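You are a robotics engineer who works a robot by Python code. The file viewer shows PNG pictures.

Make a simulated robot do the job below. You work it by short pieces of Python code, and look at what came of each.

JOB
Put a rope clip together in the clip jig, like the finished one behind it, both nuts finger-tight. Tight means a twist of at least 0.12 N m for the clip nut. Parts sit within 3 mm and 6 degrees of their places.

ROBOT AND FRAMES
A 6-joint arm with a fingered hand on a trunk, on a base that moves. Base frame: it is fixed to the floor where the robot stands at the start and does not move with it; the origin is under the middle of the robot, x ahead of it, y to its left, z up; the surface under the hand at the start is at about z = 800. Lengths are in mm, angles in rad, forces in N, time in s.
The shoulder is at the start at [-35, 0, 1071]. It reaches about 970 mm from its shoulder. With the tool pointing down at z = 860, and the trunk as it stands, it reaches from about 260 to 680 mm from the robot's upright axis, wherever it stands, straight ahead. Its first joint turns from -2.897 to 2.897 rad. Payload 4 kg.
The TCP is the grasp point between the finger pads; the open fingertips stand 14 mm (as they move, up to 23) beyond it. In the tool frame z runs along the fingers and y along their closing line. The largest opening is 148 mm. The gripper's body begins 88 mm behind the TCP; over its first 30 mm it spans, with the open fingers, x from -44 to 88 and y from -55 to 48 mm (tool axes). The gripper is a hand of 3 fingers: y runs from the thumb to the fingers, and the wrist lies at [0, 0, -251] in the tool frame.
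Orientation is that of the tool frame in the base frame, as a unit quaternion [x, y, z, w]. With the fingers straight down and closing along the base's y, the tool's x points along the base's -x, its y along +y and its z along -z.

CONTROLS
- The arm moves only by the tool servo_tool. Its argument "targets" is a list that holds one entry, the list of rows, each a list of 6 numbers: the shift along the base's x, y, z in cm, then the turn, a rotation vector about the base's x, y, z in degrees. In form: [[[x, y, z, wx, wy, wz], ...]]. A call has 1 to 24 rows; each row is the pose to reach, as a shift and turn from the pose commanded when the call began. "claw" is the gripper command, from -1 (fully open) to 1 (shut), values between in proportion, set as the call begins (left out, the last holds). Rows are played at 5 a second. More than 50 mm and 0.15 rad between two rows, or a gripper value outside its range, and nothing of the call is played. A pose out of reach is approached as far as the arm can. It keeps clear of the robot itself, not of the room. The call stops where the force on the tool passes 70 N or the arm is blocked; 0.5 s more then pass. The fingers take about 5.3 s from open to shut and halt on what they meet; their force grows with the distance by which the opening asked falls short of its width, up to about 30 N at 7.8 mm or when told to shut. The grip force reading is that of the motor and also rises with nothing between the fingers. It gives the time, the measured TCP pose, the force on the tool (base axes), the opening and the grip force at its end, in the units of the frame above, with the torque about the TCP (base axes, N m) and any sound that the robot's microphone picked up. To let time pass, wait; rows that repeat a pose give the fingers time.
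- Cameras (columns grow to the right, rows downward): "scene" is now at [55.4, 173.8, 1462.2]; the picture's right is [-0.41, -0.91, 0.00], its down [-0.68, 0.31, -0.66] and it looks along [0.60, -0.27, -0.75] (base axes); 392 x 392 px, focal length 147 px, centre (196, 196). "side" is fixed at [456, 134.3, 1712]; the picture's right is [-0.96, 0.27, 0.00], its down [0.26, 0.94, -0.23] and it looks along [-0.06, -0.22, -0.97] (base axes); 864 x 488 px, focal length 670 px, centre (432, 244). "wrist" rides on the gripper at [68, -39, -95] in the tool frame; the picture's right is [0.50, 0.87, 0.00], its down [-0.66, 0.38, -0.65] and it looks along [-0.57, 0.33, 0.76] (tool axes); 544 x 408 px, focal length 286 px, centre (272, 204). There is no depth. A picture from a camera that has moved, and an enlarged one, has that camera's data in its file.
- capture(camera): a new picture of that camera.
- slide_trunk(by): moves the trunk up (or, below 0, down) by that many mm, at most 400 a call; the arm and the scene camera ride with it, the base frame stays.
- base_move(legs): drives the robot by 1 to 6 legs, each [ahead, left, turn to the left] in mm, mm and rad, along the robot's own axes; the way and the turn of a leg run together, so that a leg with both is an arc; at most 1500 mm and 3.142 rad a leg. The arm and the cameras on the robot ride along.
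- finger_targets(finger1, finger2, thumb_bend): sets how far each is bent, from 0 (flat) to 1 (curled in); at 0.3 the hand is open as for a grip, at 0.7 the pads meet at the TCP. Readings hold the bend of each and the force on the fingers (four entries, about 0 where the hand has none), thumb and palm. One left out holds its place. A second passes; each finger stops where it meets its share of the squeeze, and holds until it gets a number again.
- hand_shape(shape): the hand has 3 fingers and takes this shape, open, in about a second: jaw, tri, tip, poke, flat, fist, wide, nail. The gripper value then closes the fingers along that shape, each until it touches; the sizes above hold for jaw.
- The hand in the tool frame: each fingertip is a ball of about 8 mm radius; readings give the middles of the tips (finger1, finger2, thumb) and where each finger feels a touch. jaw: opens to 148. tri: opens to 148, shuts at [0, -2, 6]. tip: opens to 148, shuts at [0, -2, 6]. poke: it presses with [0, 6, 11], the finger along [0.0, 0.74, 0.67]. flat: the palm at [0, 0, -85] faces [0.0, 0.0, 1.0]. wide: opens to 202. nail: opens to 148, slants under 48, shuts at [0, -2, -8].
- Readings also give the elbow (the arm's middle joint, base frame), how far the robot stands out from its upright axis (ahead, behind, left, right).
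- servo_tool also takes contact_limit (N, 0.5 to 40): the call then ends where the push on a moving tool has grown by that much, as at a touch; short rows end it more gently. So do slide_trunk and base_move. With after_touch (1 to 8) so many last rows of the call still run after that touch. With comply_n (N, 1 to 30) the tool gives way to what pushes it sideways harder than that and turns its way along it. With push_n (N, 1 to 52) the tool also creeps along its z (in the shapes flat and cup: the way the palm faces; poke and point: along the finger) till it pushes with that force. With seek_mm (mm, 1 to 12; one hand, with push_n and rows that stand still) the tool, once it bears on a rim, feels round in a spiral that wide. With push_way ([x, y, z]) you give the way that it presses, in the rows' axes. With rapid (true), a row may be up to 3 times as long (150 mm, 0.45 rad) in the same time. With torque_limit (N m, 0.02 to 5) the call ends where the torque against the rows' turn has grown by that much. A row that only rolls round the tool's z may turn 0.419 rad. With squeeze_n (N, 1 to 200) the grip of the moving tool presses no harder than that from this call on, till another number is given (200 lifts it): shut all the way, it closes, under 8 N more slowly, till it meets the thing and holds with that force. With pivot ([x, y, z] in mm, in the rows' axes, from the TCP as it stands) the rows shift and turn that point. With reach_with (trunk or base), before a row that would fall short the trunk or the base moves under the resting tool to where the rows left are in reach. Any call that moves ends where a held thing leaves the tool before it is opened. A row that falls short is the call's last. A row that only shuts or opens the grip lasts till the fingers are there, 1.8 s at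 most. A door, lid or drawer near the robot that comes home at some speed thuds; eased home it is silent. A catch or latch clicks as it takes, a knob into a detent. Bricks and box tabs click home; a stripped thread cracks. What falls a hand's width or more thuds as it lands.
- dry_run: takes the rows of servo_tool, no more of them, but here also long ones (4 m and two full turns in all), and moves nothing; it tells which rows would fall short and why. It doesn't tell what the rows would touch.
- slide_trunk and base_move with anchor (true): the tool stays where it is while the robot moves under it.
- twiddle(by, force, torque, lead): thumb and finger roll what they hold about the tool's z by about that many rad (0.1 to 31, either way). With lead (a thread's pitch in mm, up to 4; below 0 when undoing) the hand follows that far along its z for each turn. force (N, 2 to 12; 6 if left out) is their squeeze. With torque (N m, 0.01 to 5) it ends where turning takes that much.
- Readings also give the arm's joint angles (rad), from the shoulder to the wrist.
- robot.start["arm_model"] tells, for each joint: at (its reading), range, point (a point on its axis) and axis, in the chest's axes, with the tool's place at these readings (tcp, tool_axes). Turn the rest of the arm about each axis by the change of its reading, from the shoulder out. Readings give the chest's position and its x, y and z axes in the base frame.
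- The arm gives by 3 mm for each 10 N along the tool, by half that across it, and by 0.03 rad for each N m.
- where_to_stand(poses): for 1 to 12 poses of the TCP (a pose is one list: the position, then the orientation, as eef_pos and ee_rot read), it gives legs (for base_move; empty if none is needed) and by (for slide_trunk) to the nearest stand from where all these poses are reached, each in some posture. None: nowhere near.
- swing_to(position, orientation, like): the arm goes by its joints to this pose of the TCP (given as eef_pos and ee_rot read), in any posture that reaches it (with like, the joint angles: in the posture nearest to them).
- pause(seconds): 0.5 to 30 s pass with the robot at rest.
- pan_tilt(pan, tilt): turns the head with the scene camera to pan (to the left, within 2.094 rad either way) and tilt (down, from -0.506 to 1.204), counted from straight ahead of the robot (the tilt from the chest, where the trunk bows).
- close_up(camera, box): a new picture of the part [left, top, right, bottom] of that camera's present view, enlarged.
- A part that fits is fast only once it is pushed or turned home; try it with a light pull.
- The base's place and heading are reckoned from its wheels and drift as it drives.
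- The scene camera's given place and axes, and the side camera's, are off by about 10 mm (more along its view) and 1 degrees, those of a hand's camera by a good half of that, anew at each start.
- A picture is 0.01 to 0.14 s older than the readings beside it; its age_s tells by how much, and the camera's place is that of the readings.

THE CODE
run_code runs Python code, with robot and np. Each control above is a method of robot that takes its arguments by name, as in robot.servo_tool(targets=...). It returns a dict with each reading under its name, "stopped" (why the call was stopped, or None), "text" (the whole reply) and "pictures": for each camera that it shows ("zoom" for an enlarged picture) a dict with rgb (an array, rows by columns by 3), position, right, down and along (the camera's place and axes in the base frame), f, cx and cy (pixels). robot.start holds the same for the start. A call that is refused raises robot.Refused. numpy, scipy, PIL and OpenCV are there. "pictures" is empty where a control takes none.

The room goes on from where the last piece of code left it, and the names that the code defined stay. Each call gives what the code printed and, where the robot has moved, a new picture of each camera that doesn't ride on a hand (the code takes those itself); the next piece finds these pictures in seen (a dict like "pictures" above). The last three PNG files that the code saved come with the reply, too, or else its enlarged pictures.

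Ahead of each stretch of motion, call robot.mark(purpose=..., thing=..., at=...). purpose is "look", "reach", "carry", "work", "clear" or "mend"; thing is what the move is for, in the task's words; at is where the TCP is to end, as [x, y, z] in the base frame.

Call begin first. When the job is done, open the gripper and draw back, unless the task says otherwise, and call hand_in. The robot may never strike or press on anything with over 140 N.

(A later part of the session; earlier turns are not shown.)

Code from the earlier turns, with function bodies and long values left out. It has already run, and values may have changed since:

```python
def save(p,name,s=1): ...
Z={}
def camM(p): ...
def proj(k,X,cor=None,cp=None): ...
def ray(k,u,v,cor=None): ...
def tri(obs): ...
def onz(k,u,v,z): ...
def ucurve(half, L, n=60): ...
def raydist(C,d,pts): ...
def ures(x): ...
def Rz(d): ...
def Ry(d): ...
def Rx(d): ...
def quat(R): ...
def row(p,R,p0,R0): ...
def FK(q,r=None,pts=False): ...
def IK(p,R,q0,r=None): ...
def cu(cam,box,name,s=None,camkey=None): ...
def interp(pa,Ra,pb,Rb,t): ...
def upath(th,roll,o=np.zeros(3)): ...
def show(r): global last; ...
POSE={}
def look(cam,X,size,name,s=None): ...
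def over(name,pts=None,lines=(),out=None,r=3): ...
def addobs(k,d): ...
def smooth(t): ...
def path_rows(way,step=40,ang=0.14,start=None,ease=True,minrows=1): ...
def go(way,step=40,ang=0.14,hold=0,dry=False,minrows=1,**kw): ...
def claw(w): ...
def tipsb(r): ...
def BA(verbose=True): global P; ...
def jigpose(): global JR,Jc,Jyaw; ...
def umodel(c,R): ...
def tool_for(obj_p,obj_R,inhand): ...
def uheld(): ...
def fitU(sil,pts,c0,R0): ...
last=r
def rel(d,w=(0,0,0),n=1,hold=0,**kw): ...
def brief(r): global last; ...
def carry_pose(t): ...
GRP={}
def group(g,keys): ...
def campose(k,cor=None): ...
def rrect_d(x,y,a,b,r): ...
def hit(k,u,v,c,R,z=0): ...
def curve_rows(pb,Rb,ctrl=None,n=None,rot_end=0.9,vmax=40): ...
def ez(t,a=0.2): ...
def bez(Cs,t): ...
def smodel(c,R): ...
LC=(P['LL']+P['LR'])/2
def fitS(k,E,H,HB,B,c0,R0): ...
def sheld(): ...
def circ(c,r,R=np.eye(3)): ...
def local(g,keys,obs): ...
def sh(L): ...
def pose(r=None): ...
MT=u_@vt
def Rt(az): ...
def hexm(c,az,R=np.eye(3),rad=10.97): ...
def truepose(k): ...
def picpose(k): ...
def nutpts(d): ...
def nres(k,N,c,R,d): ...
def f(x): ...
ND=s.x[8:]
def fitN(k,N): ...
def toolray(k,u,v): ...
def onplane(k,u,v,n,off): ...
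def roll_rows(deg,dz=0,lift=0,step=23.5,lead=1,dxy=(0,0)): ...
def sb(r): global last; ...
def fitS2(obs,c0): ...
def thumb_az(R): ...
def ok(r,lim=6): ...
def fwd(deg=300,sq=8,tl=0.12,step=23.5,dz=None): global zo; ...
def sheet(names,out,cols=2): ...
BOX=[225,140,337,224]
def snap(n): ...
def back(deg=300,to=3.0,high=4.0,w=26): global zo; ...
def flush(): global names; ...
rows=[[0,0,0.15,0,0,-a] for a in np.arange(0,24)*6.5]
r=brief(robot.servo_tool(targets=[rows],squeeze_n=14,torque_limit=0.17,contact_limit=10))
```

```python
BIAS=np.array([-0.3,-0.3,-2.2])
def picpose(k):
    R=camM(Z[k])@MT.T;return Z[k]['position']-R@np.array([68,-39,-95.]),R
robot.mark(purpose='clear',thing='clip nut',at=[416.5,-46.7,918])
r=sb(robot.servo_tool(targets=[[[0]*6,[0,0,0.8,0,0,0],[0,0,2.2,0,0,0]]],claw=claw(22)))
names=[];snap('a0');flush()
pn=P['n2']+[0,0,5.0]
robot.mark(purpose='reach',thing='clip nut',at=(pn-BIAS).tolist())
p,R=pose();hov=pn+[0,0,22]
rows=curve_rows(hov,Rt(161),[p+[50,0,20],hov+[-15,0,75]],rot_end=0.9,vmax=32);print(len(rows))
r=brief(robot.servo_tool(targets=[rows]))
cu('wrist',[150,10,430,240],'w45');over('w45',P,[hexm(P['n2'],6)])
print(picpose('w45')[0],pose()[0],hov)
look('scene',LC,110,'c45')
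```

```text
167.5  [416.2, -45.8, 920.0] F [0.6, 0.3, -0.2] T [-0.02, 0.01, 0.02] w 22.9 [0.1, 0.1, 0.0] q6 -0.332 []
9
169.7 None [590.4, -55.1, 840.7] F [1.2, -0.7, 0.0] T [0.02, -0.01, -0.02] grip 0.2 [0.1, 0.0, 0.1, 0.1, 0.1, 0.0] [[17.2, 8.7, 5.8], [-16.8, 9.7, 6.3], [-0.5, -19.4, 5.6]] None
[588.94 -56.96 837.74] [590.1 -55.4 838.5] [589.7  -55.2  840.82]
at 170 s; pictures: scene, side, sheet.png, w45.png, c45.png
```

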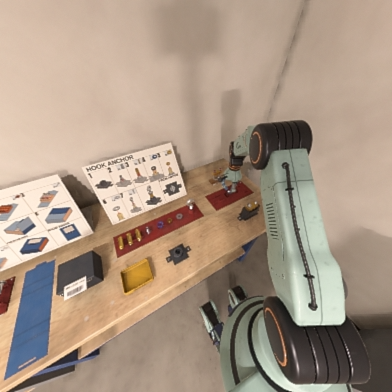

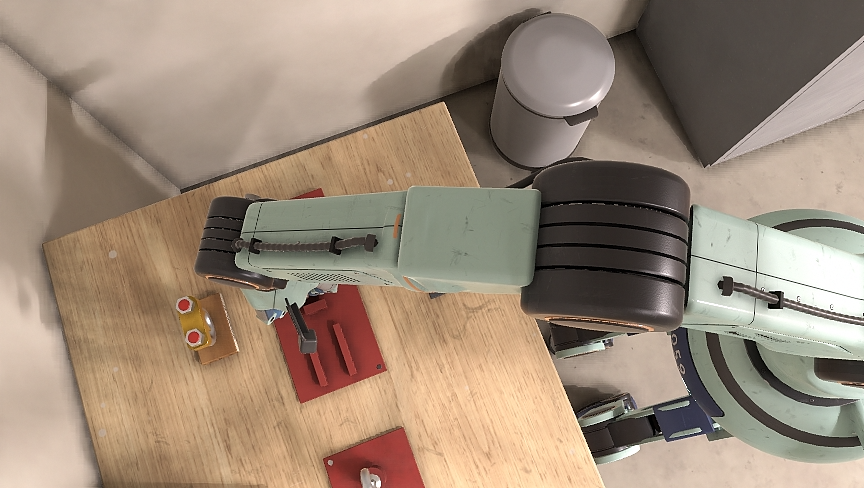

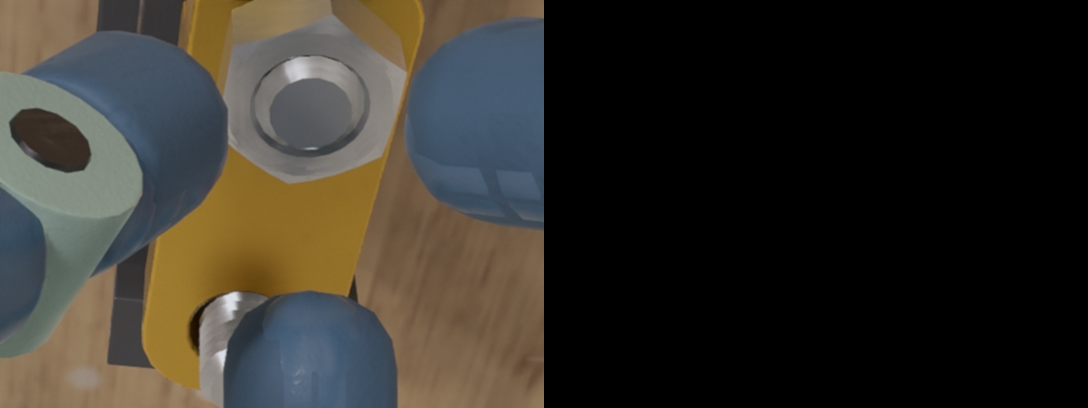

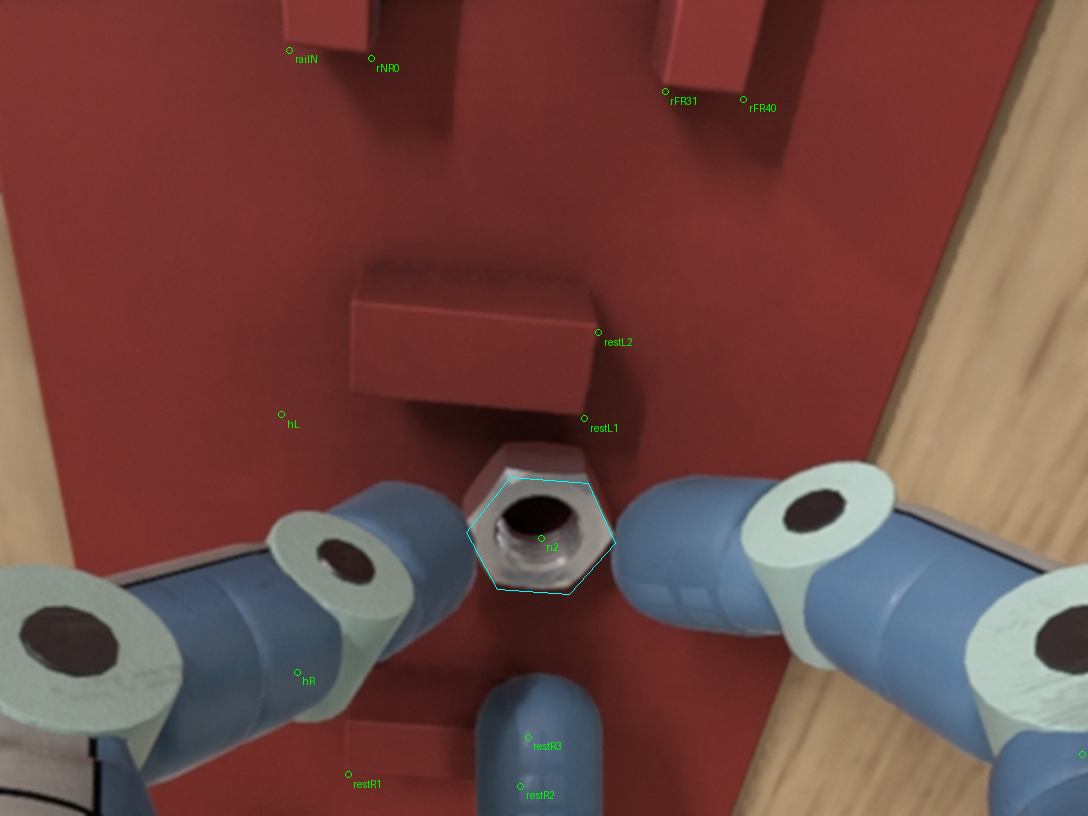

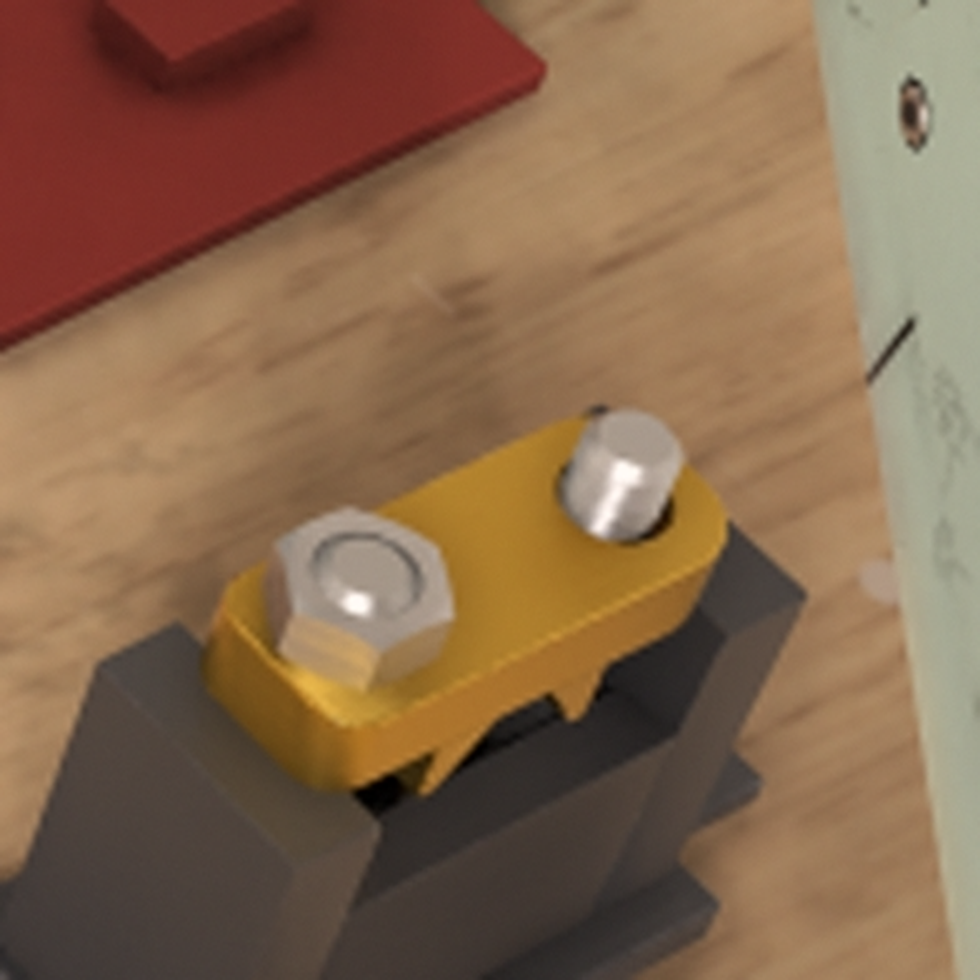

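```python
import inspect
local('g45',['w45'],[('w45','restL1',583,413),('w45','restL2',597,325),('w45','rFR31',663,83),('w45','rFR40',743,92),('w45','rNR0',368,51),('w45','railN',284,40),('w45','restR1',346,773),('w45','n2',539,531)])
p,R=truepose('w45');print(p,thumb_az(R),pose()[0],thumb_az(pose()[1]))
tips=p+np.array(last['fingertips'])@R.T;print(tips)
L=[hexm(np.array([589.7,-55.2,813.8]),6)]
for t in tips:
    a=np.linspace(0,2*np.pi,25);L.append(np.c_[t[0]+8*np.cos(a),t[1]+8*np.sin(a),0*a+812])
over('w45',{k:P[k] for k in ['restL1','restL2','restR1','restR2','restR3','n2']},L,out='w45o.png')
print(BOX)
```

```text
g45 [ 0.42 -0.73 -0.09] [-0.01 -0.03 -0.  ] res 0.13734283890124122
[589.41 -57.71 837.68] 161.05436961364387 [590.1 -55.4 838.5] 161.1947747106268
[[603.19 -44.3  831.76]
 [593.1  -76.78 831.44]
 [570.87 -51.91 832.13]]
[225, 140, 337, 224]
at 170 s; pictures: w45o.png
```

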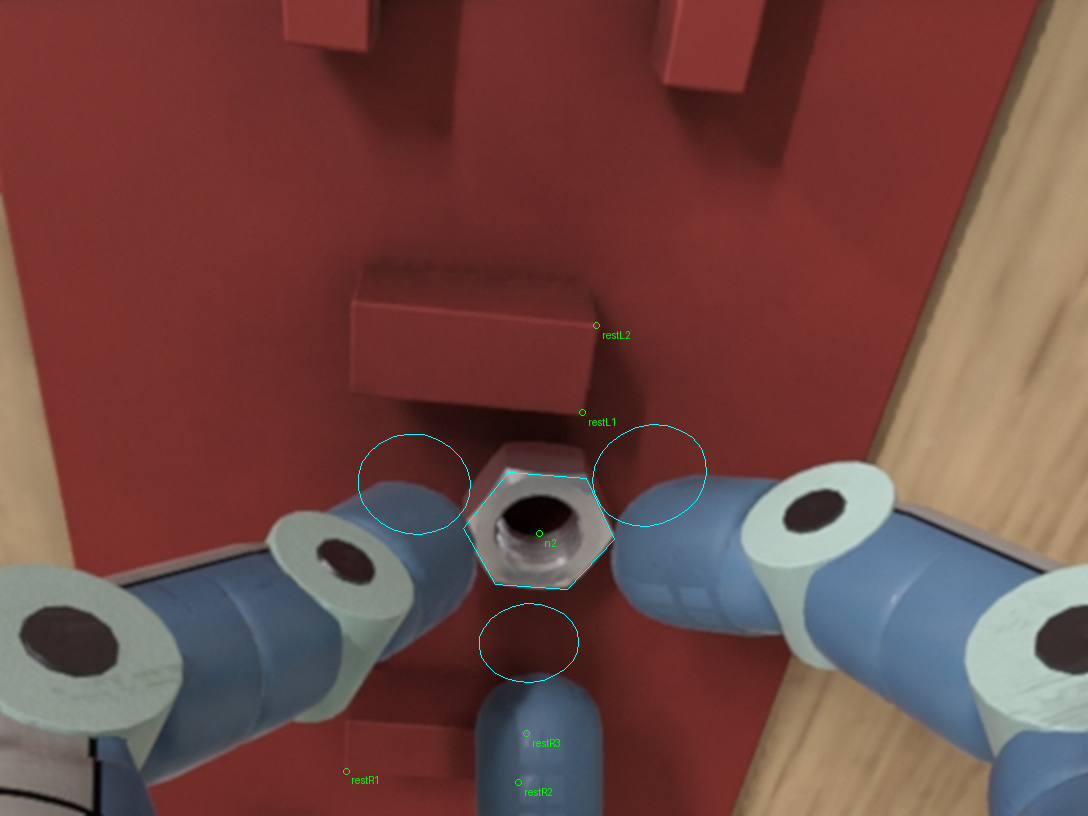

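```python
C=Z['w45']['position']
L=[]
for t in tips:
    d=t-C;d/=np.linalg.norm(d);u=np.cross(d,[0,0,1]);u/=np.linalg.norm(u);v=np.cross(d,u)
    a=np.linspace(0,2*np.pi,37);L.append(t+8*np.outer(np.cos(a),u)+8*np.outer(np.sin(a),v))
over('w45',{k:P[k] for k in ['n2']},L,out='w45o.png')
look('side',[589,-55,830],150,'s46')
over('s46',{'n2':P['n2'],'f1':tips[0],'f2':tips[1],'th':tips[2],'L1':P['restL1'],'L2':P['restL2'],'R2':P['restR2']},out='s46.png')
```

```text
at 170 s; pictures: w45o.png, s46.png
```

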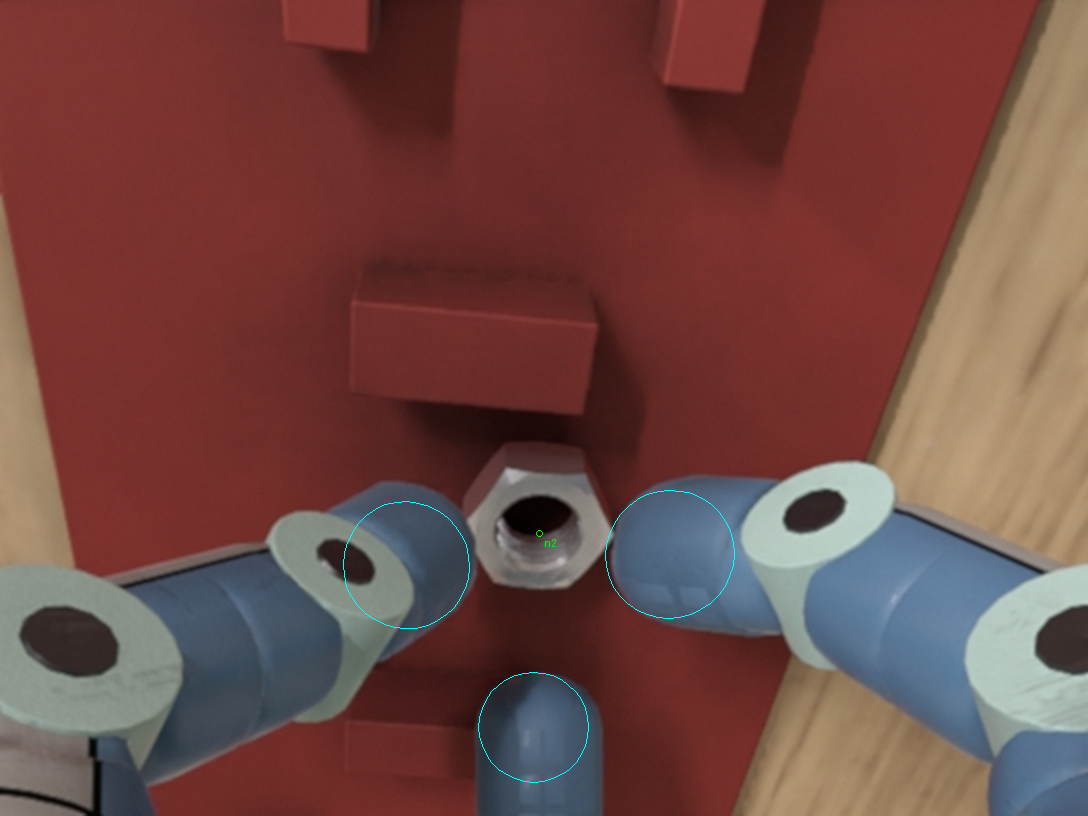

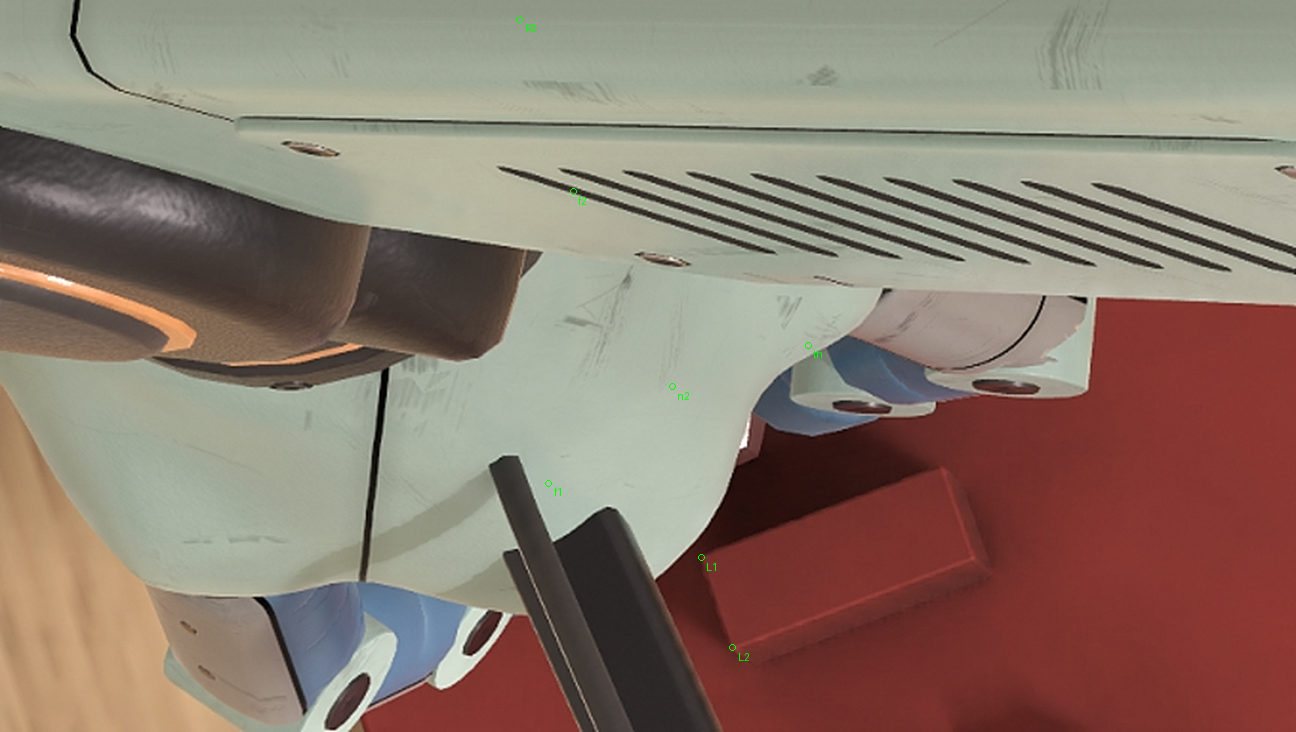

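```python
robot.mark(purpose='reach',thing='second clip nut',at=[590,-53,821])
rows=[[0.03,0.12,-0.3,0,0,0],[0.06,0.23,-0.7,0,0,0],[0.06,0.23,-1.1,0,0,0],[0.06,0.23,-1.45,0,0,0],[0.06,0.23,-1.7,0,0,0],[0.06,0.23,-1.85,0,0,0],[0.06,0.23,-1.95,0,0,0],[0.06,0.23,-2.05,0,0,0],[0.06,0.23,-2.15,0,0,0],[0.06,0.23,-2.25,0,0,0]]
r=brief(robot.servo_tool(targets=[rows],contact_limit=2))
cu('wrist',None,'w47');POSE['w47']=last;print(picpose('w47')[0])
```

```text
172.4 stopped in row 10: the force on the tool changed by as much as was asked; the commanded pose now lies on the row's line, as far along as the tool got [591.1, -54.3, 821.1] F [0.1, -0.1, 0.8] T [0.0, 0.02, -0.01] grip 0.0 [0.0, 0.8, 0.1, 0.0, 0.0, 0.1] [[17.2, 8.7, 5.8], [-16.8, 9.7, 6.3], [-0.5, -19.4, 5.6]] [None, [-14.7, 10.4, 15.4], None]
[590.96 -54.89 821.74]
at 172 s; pictures: scene, side, w47.png
```

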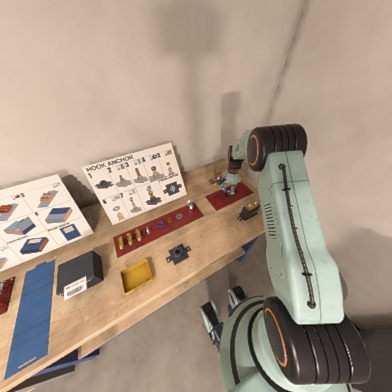

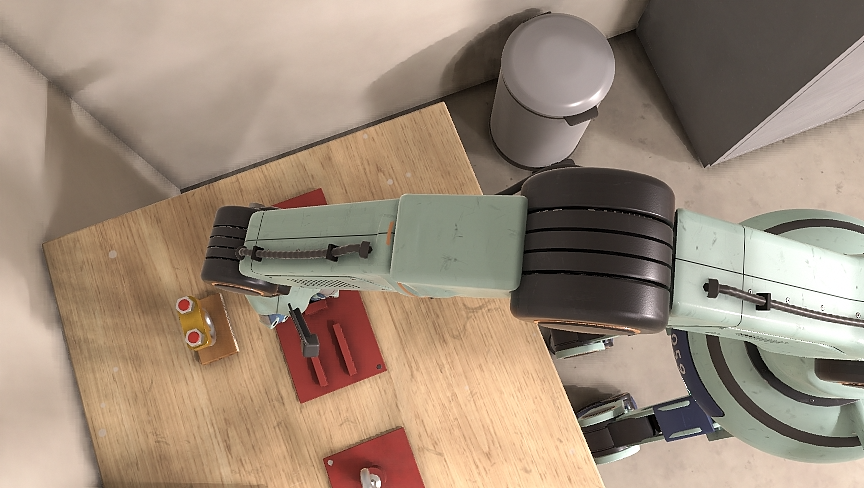

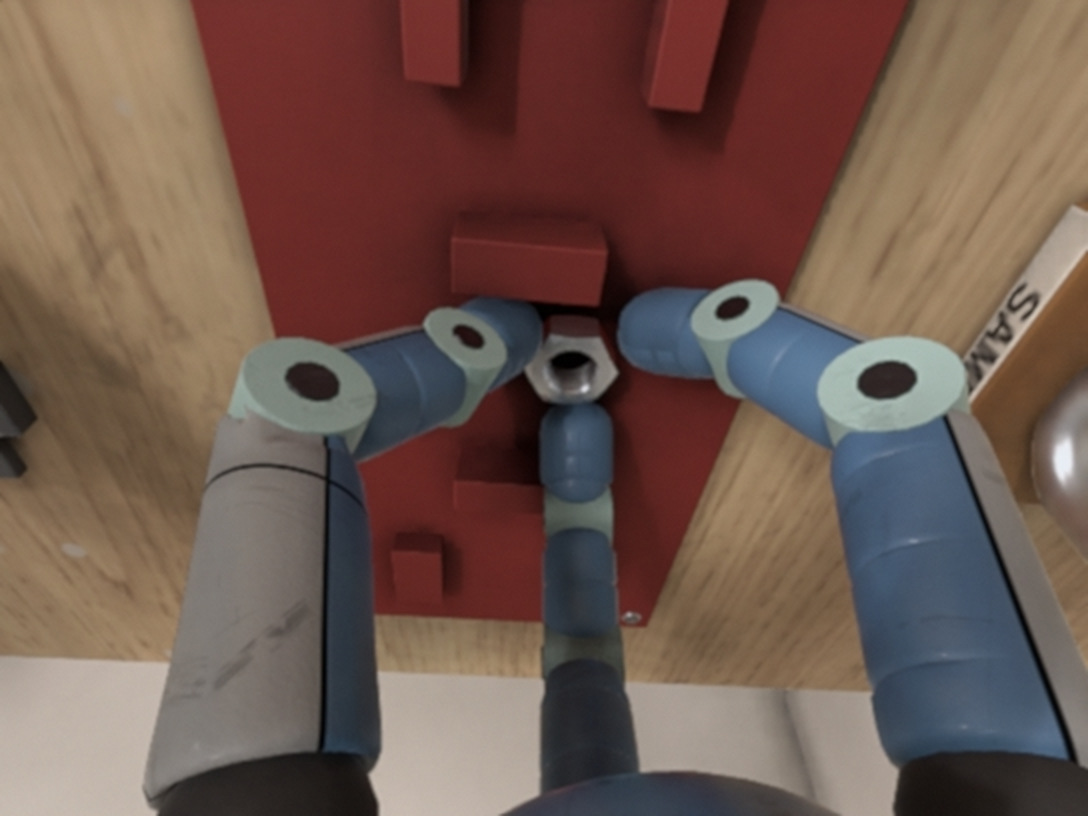

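```python
r=brief(robot.servo_tool(targets=[[[0]*6]*4],claw=1,squeeze_n=6,push_n=3))
print(r['gripper_width'])
cu('wrist',BOX,'w48');POSE['w48']=last
```

```text
174.3 None [590.7, -52.4, 820.3] F [0.35, -0.01, 3.18] T [-0.01, 0.0, 0.0] grip 6.5 [5.5, 8.0, 0.1, 0.0, 5.6, 0.1] [[14.4, 7.4, 4.5], [-12.9, 8.1, 5.9], [-0.2, -15.3, 5.3]] [[9.5, 5.0, 5.9], [-9.3, 6.1, 7.6], [0.4, -9.5, 5.7]]
15.8
at 174 s; pictures: scene, side, w48.png
```

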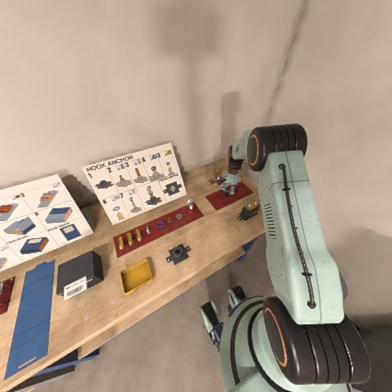

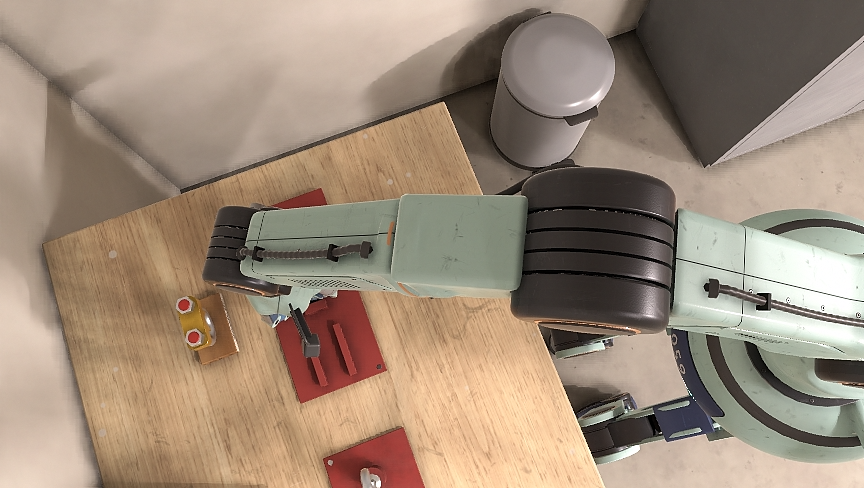

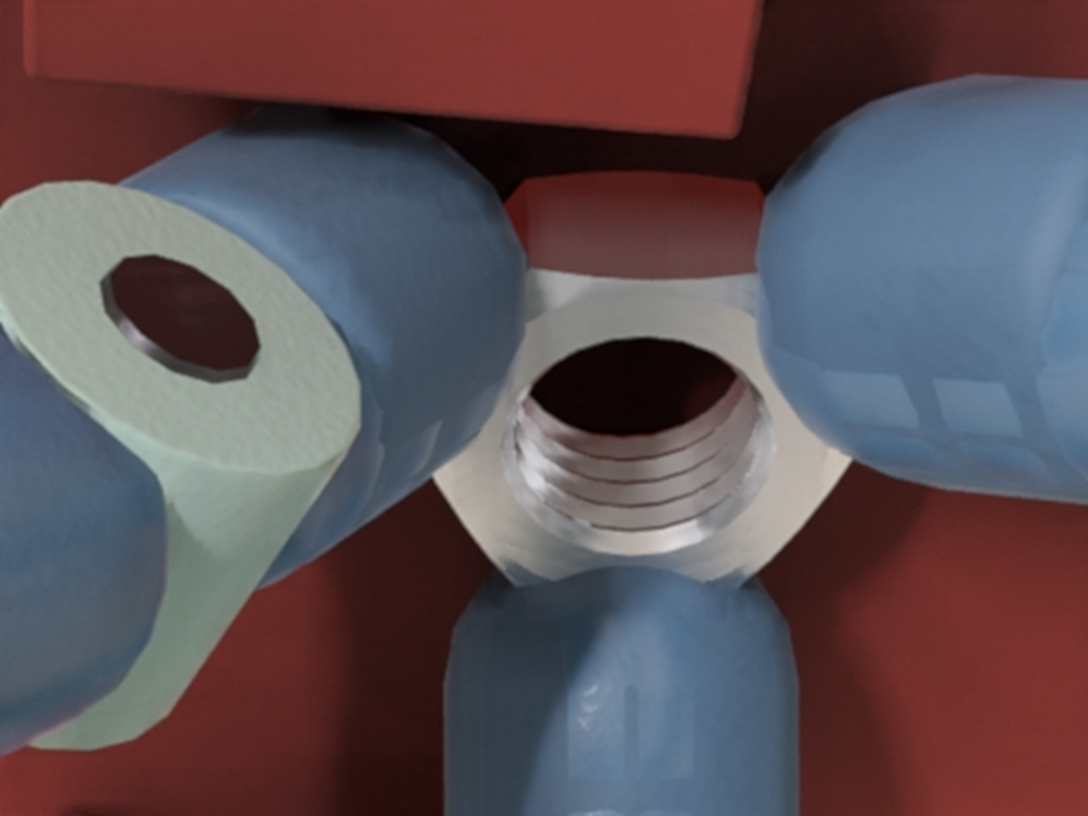

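```python
robot.mark(purpose='carry',thing='second clip nut',at=[421,-88,902])
rows=[[0,0,z/10,0,0,0] for z in (1.5,4,8,13,18)]
r=brief(robot.servo_tool(targets=[rows],claw=1,squeeze_n=10))
print(r['gripper_width'])
cu('wrist',[235,160,326,228],'w49');POSE['w49']=last
print(ND)
```

```text
175.7 None [590.1, -53.6, 836.5] F [-0.1, 0.1, 1.0] T [-0.02, 0.02, -0.02] grip 10.4 [8.3, 8.5, 0.1, 0.0, 8.5, 0.0] [[14.4, 7.4, 4.5], [-12.9, 8.1, 5.9], [-0.2, -15.3, 5.3]] [[9.1, 4.5, 5.1], [-8.3, 5.7, 5.8], [-0.2, -9.8, 4.9]]
15.8
[9.27 0.76 5.19 1.48 6.46]
at 176 s; pictures: scene, side, w49.png
```

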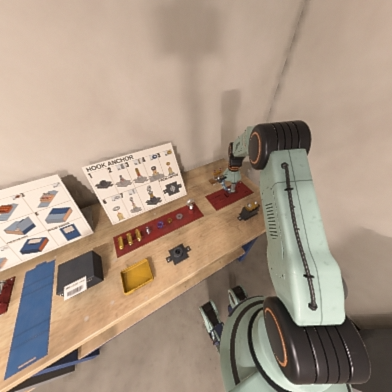

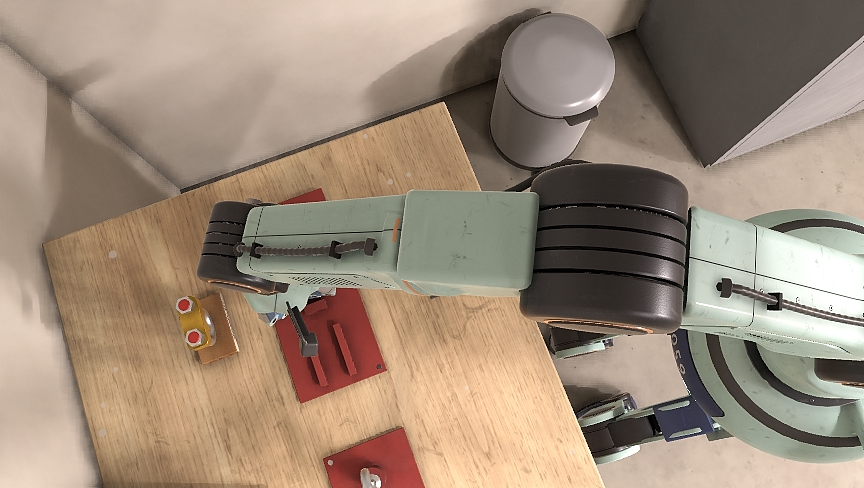

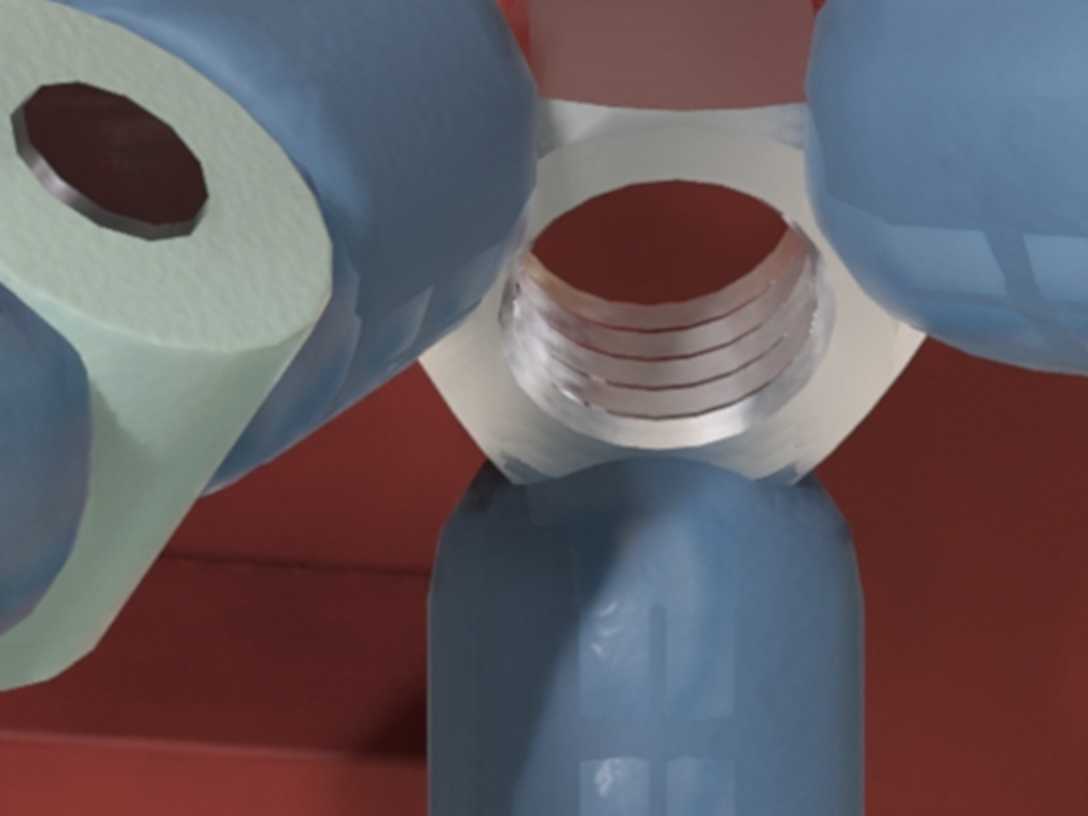

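```python
cu('wrist',[243,148,334,216],'w50');POSE['w50']=last
```

```text
at 176 s; pictures: w50.png
```

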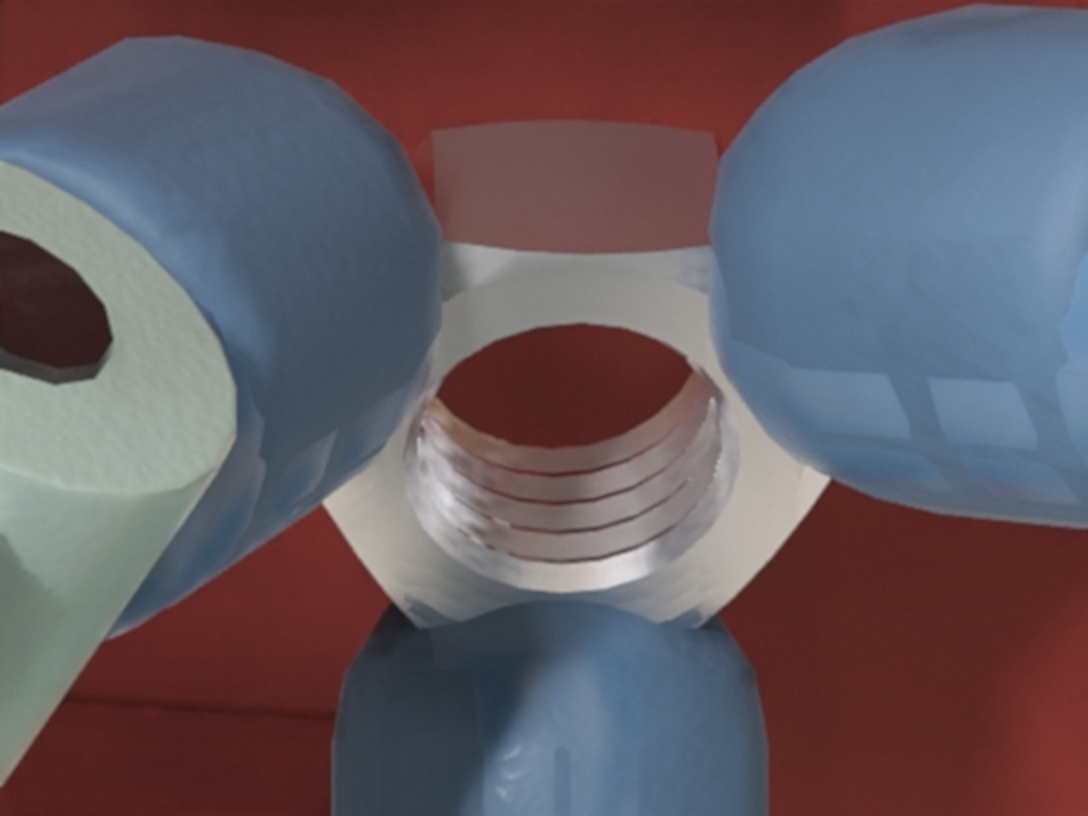

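```python
N50=dict(NT=(574,253),NB=(574,121),HN=(575,323),HF=(560,448),CL=(406,458),CR=(738,448),CF=(570,592),NL=(431,241),NR=(719,245))
c50,Rn50=fitN('w50',N50)
N48=dict(NT=(641,279),NB=(641,171),HN=(642,337),HF=(632,436),CL=(503,448),CR=(774,438),CF=(638,555),NL=(524,269),NR=(759,273))
c48,Rn48=fitN('w48',N48)
m=nutpts(ND)
over('w50',{n:np.array(v)@Rn50.T+c50 for n,v in m.items()},[hexm(c50,30,Rn50)],out='w50o.png')
print([k for k in Z if k.startswith('w')])
for k in Z:
    if k.startswith('w') and k in POSE:
        try: print(k,POSE[k]['clock'],POSE[k]['eef_pos'],np.round(truepose(k)[0],1),round(thumb_az(truepose(k)[1])),k in GRP)
        except Exception as e: print(k,e)
```

```text
rms 0.0717274517311185 nut in tool [1.17 0.47 4.92] axis in tool (deg) [1.22 3.26] axis base [-3.16  0.18]
rms 0.06783264414009979 nut in tool [1.51 0.18 4.57] axis in tool (deg) [1.73 3.26] axis base [-3.46 -0.27]
['w_u', 'w_sad', 'w_jig', 'w_fin', 'w0', 'w1', 'w1_u', 'w2', 'w2_tips', 'w3_u', 'w3', 'w3_j', 'w4', 'w5', 'w6', 'w6b', 'w7', 'w8', 'w9', 'w10', 'w11', 'w12', 'w13', 'w14', 'w15', 'w16', 'w17', 'w17b', 'w18', 'w20', 'w21', 'w21s', 'w22', 'w23', 'w24', 'w25', 'w25b', 'w26', 'w27', 'w28', 'w29', 'w30', 'w31', 'w32', 'w33', 'w34', 'w34b', 'w35', 'w35b', 'w36', 'w36b', 'w37', 'w37b', 'w38', 'w38b', 'w38f', 'wk0', 'w39', 'w40', 'w40b', 'w41', 'w42', 'w45', 'w47', 'w48', 'w49', 'w50']
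w1 2.5 [487.9, 66.5, 1054.9] [ 488.    65.  1052.8] -90 True
w1_u 2.5 [487.9, 66.5, 1054.9] [ 488.    65.  1052.8] -90 True
w2 7.4 [603.3, 14.9, 883.7] [601.3  14.4 882. ] 94 False
w2_tips 7.4 [603.3, 14.9, 883.7] [601.2  14.4 881.9] 94 True
w3_u 8.3 [603.2, 14.9, 883.7] [601.4  14.2 881.5] 94 True
w3 8.3 [603.2, 14.9, 883.7] [601.4  14.2 881.5] 94 True
w3_j 8.3 [603.2, 14.9, 883.7] [601.4  14.2 881.5] 94 True
w4 11.0 [601.6, 10.4, 831.4] [601.9   9.9 829.6] 95 False
w5 12.3 [601.4, 10.2, 831.5] [601.7   9.6 829.8] 95 False
w6 13.5 [597.1, 10.7, 864.9] [598.    9.8 863.1] 95 False
w9 17.5 [597.8, 9.4, 827.8] [596.9   6.7 825.4] 87 False
w10 19.3 [595.9, 7.8, 830.6] [595.    7.4 826.8] 87 False
w11 20.6 [596.2, 9.2, 840.1] [596.5   7.6 838.7] 87 False
w12 21.7 [594.9, 6.9, 833.3] [595.7   5.9 831.3] 87 False
w13 23.2 [595.7, 6.3, 834.3] [593.9   6.6 832.9] 87 False
w14 24.2 [593.4, 7.8, 848.1] [594.1   7.3 846.4] 87 False
w15 25.0 [594.5, 7.8, 851.4] [593.6   8.5 849.6] 87 False
w16 29.7 [411.2, -90.2, 945.3] [409.9 -90.8 943.4] 86 True
w17 29.7 [411.2, -90.2, 945.3] [409.9 -90.8 943.4] 86 True
w17b 29.7 [411.2, -90.2, 945.3] [409.9 -90.8 943.4] 86 True
w18 32.3 [406.8, -88.8, 894.1] [406.9 -89.2 890.7] 86 False
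w20 34.5 [408.1, -93.8, 896.3] [408.4 -95.  894.4] 86 True
w21 34.5 [408.1, -93.8, 896.3] [408.4 -95.  894.4] 86 True
w21s 34.5 [408.1, -93.8, 896.3] [408.4 -95.  894.4] 86 True
w22 40.1 [548.6, -58.4, 866.7] [548.4 -57.7 865. ] 6 False
w23 43.9 [546.9, -54.6, 830.9] [547.4 -52.1 828.4] 6 False
w24 45.0 [545.7, -54.2, 846.9] [547.  -53.  844.7] 6 False
w25 47.7 [413.5, -68.9, 923.2] [413.2 -68.5 921.3] 6 True
w26 50.9 [413.6, -69.5, 881.4] [412.6 -68.3 878.6] 6 False
w27 51.8 [415.5, -63.1, 885.0] [415.  -59.9 883.7] 6 False
w28 53.4 [411.9, -68.0, 911.0] [412.8 -66.8 909.6] 6 False
w29 59.3 [615.3, -144.5, 850.6] [ 615.5 -146.8  848.5] 155 True
w30 60.8 [615.1, -145.4, 826.5] [ 614.6 -146.   826.2] 155 False
w31 62.2 [614.9, -144.9, 826.7] [ 614.6 -146.5  826.5] 155 False
w32 64.4 [614.0, -145.7, 824.4] [ 613.9 -147.9  821.9] 155 False
w33 65.9 [615.6, -146.3, 824.9] [ 614.5 -146.8  822.7] 155 False
w34 69.8 [417.7, -46.4, 920.8] [417.7 -46.9 918.3] -115 True
w47 172.4 [591.1, -54.3, 821.1] [591.  -54.9 821.7] 161 False
w48 174.3 [590.7, -52.4, 820.3] [591.1 -54.1 819.5] 161 False
w49 175.7 [590.1, -53.6, 836.5] [590.2 -53.4 835.1] 161 False
w50 175.7 [590.1, -53.6, 836.5] [590.2 -53.4 835.1] 161 False
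at 176 s; pictures: w50o.png
```

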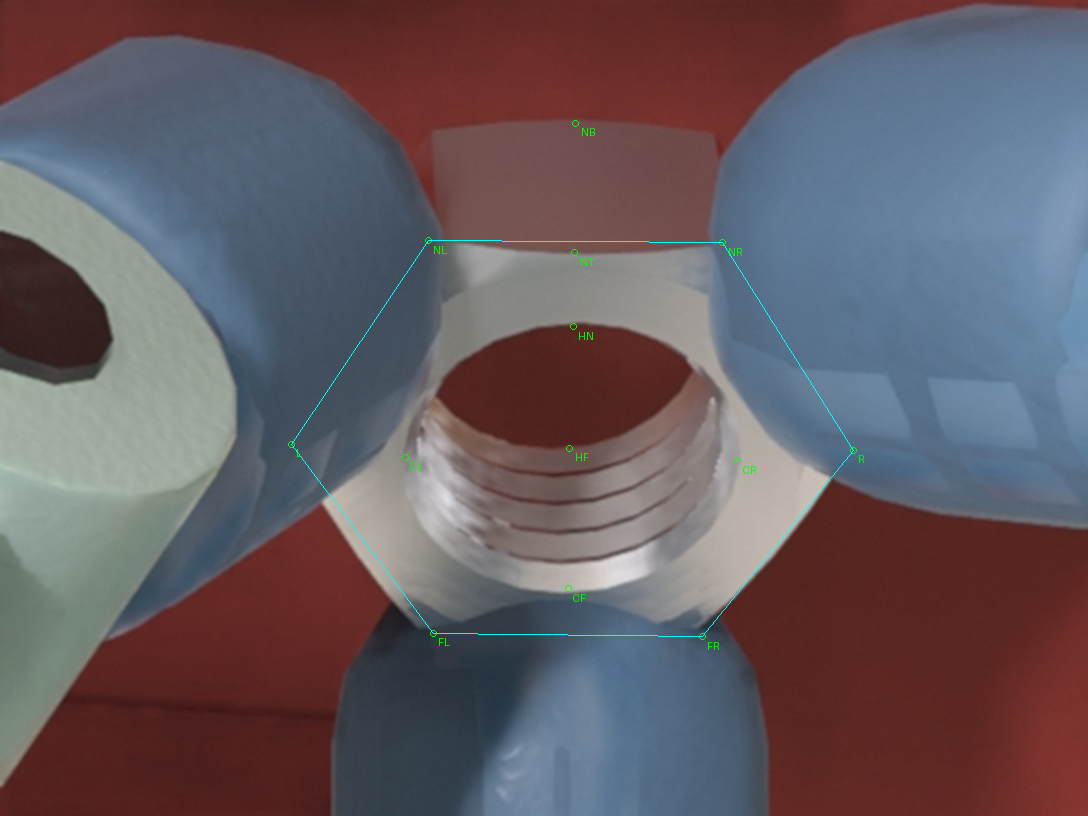

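```python
Rb=Rt(279);off=np.array([0.8,0.3,0])
pb=np.array([420.6,-88.7,924.0])-Rb@off
rows=curve_rows(pb,Rb,ctrl=[[586,-54,930],[470,-80,934]],rot_end=1.0,vmax=30)
print(len(rows));p0=pose()[0]
print(np.round(np.array(rows)[:,:3]*10+p0,1))
print(robot.dry_run(targets=[rows])['text'])
r=brief(robot.servo_tool(targets=[rows],claw=1,squeeze_n=10));print(r['gripper_width'],r['joint angles'])
cu('wrist',[150,50,410,245],'w51');POSE['w51']=last
cu('wrist',[232,110,346,196],'w51b');POSE['w51b']=last
over('w51',{k:P[k] for k in P if k[0] in 'jwb' or k in('LL','LR')},out='w51.png')
print(picpose('w51')[0])
```

```text
18
[[589.7 -53.9 836.9]
 [589.  -54.  844.3]
 [586.8 -54.4 855.8]
 [581.7 -55.4 870.1]
 [573.6 -57.1 884.1]
 [563.2 -59.3 895.8]
 [550.9 -62.  905.3]
 [537.2 -64.9 912.9]
 [522.4 -68.1 918.8]
 [506.9 -71.4 923. ]
 [491.2 -74.8 925.8]
 [475.5 -78.  927.3]
 [460.3 -81.2 927.7]
 [446.1 -84.1 927.2]
 [434.5 -86.4 926.1]
 [426.9 -87.8 925. ]
 [422.8 -88.6 924.3]
 [421.4 -88.9 924. ]]
every row is in reach
fingertips at the last pose, as now bent (base frame): [[407.0, -84.0, 922.0], [434.0, -79.0, 921.0], [425.0, -103.0, 922.0]]
179.5 None [421.9, -87.2, 926.8] F [-0.4, -0.2, 0.4] T [0.01, -0.04, 0.01] grip 9.8 [8.1, 8.5, 0.1, 0.1, 8.4, 0.0] [[14.4, 7.4, 4.5], [-12.9, 8.1, 5.9], [-0.2, -15.3, 5.3]] [[8.5, 5.5, 5.5], [-7.2, 4.1, 5.4], [-0.5, -8.9, 4.9]]
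15.8 [0.62, 0.319, 0.0, 1.876, 0.138, 0.812, -2.423]
[422.37 -87.46 925.51]
at 180 s; pictures: scene, side, w51b.png, w51.png
```

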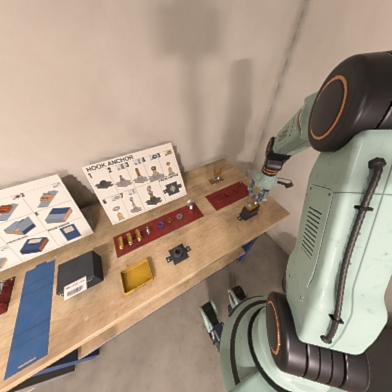

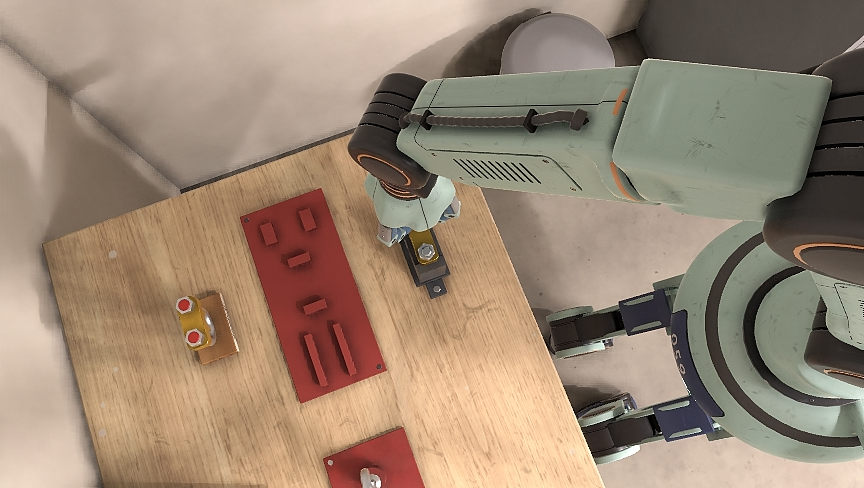

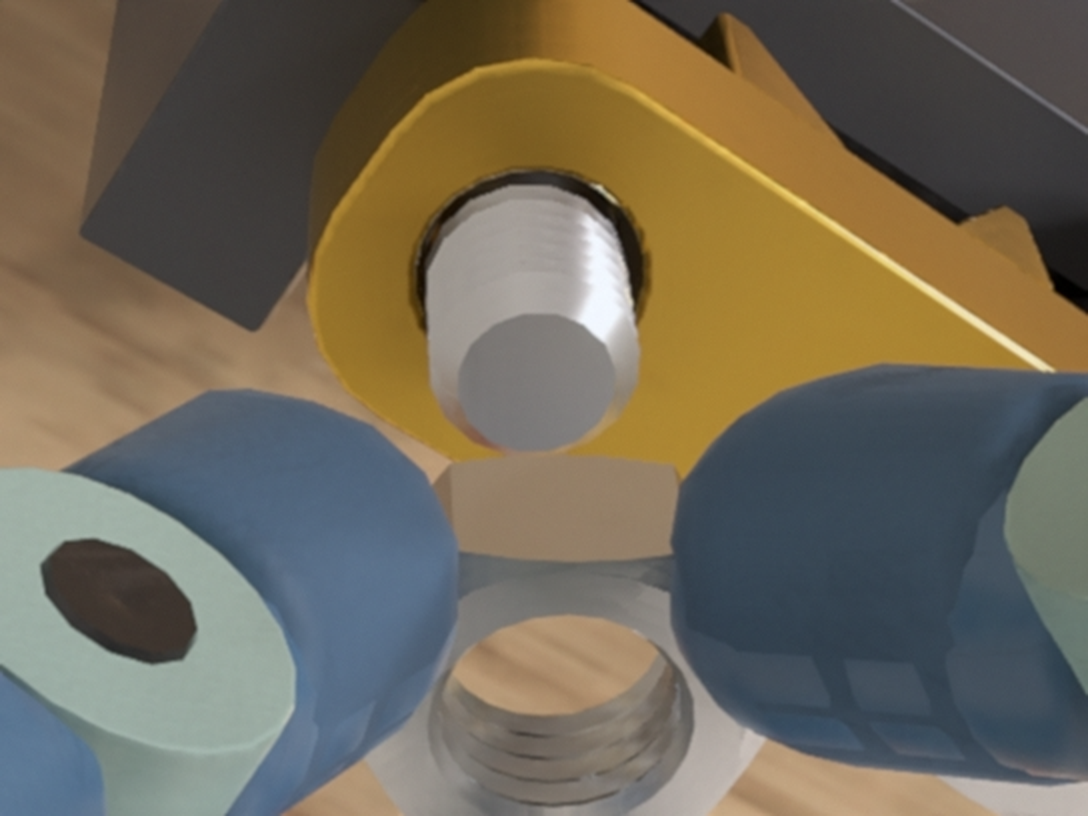

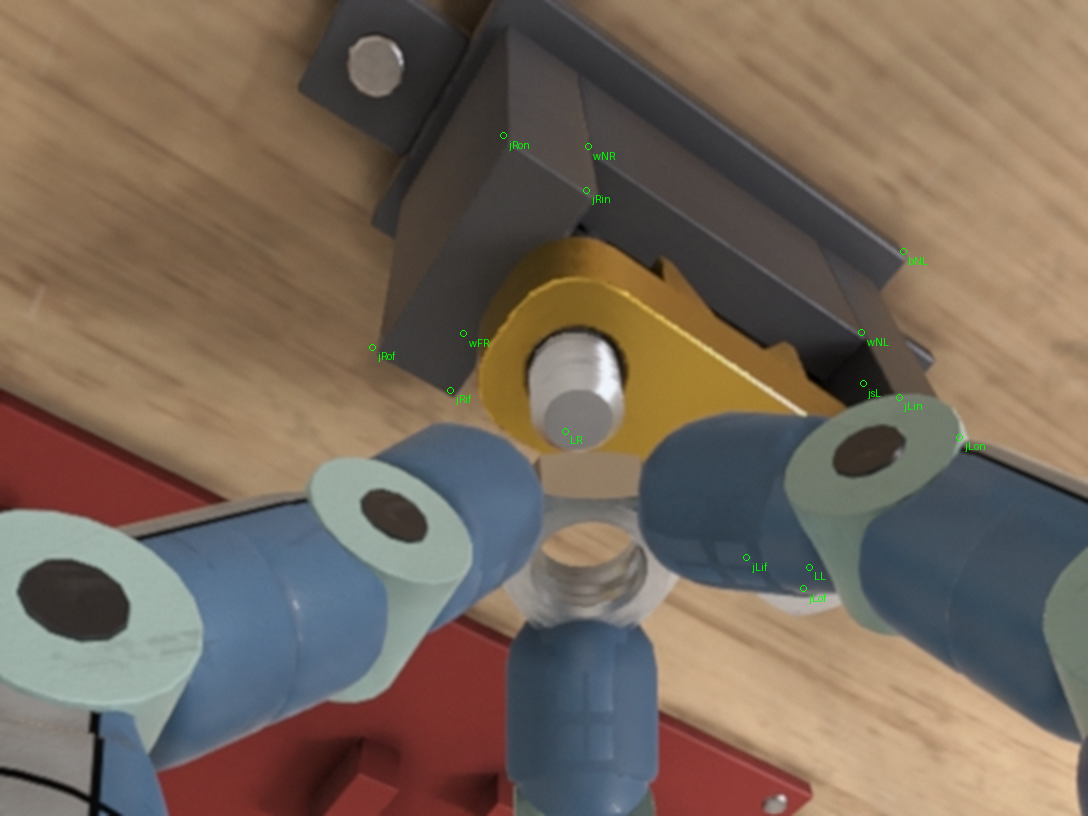

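```python
cu('wrist',[243,148,334,216],'w51c');POSE['w51c']=last
local('g51',['w51','w51b','w51c'],[('w51','jRon',510,145),('w51b','jRof',82,233),('w51b','jRif',255,331),('w51','jRin',595,199),('w51','wNL',865,339),('w51','bNL',906,257)])
p,R=truepose('w51');print('tcp',p,thumb_az(R),'tool z',R[:,2])
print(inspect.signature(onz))
for z in (891,892,893):
    a=onz('w51b',459,384,z);b=onz('w51b',616,380,z);print(z,onz('w51b',537,382,z),np.linalg.norm(a-b))
for z in (879,880,881,882): 
    a=onz('w51b',409,282,z);b=onz('w51b',651,272,z);print('saddle hole',z,(a+b)/2,np.linalg.norm(a-b))
c,Rn=fitN('w51c',N50);print('nut',c)
over('w51c',{n:np.array(v)@Rn.T+c for n,v in m.items()},[hexm(c,30,Rn)],out='w51c.png')
for k in ['w34b','w35b','w33']:
    if k in Z: print(k,Z[k]['f'],Z[k]['cx'],Z[k]['cy'])
```

```text
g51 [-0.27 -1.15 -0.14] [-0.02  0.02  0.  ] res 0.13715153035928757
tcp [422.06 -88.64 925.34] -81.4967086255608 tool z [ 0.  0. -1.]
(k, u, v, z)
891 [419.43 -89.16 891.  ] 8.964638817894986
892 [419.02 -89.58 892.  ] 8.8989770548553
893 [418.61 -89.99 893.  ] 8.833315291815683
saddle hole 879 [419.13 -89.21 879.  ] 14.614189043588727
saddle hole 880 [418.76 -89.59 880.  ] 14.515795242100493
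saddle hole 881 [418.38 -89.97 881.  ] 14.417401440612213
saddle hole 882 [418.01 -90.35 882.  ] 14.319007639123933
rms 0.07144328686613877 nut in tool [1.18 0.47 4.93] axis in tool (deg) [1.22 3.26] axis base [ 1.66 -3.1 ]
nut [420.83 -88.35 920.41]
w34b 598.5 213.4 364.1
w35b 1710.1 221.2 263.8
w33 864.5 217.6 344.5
at 180 s; pictures: w51c.png
```

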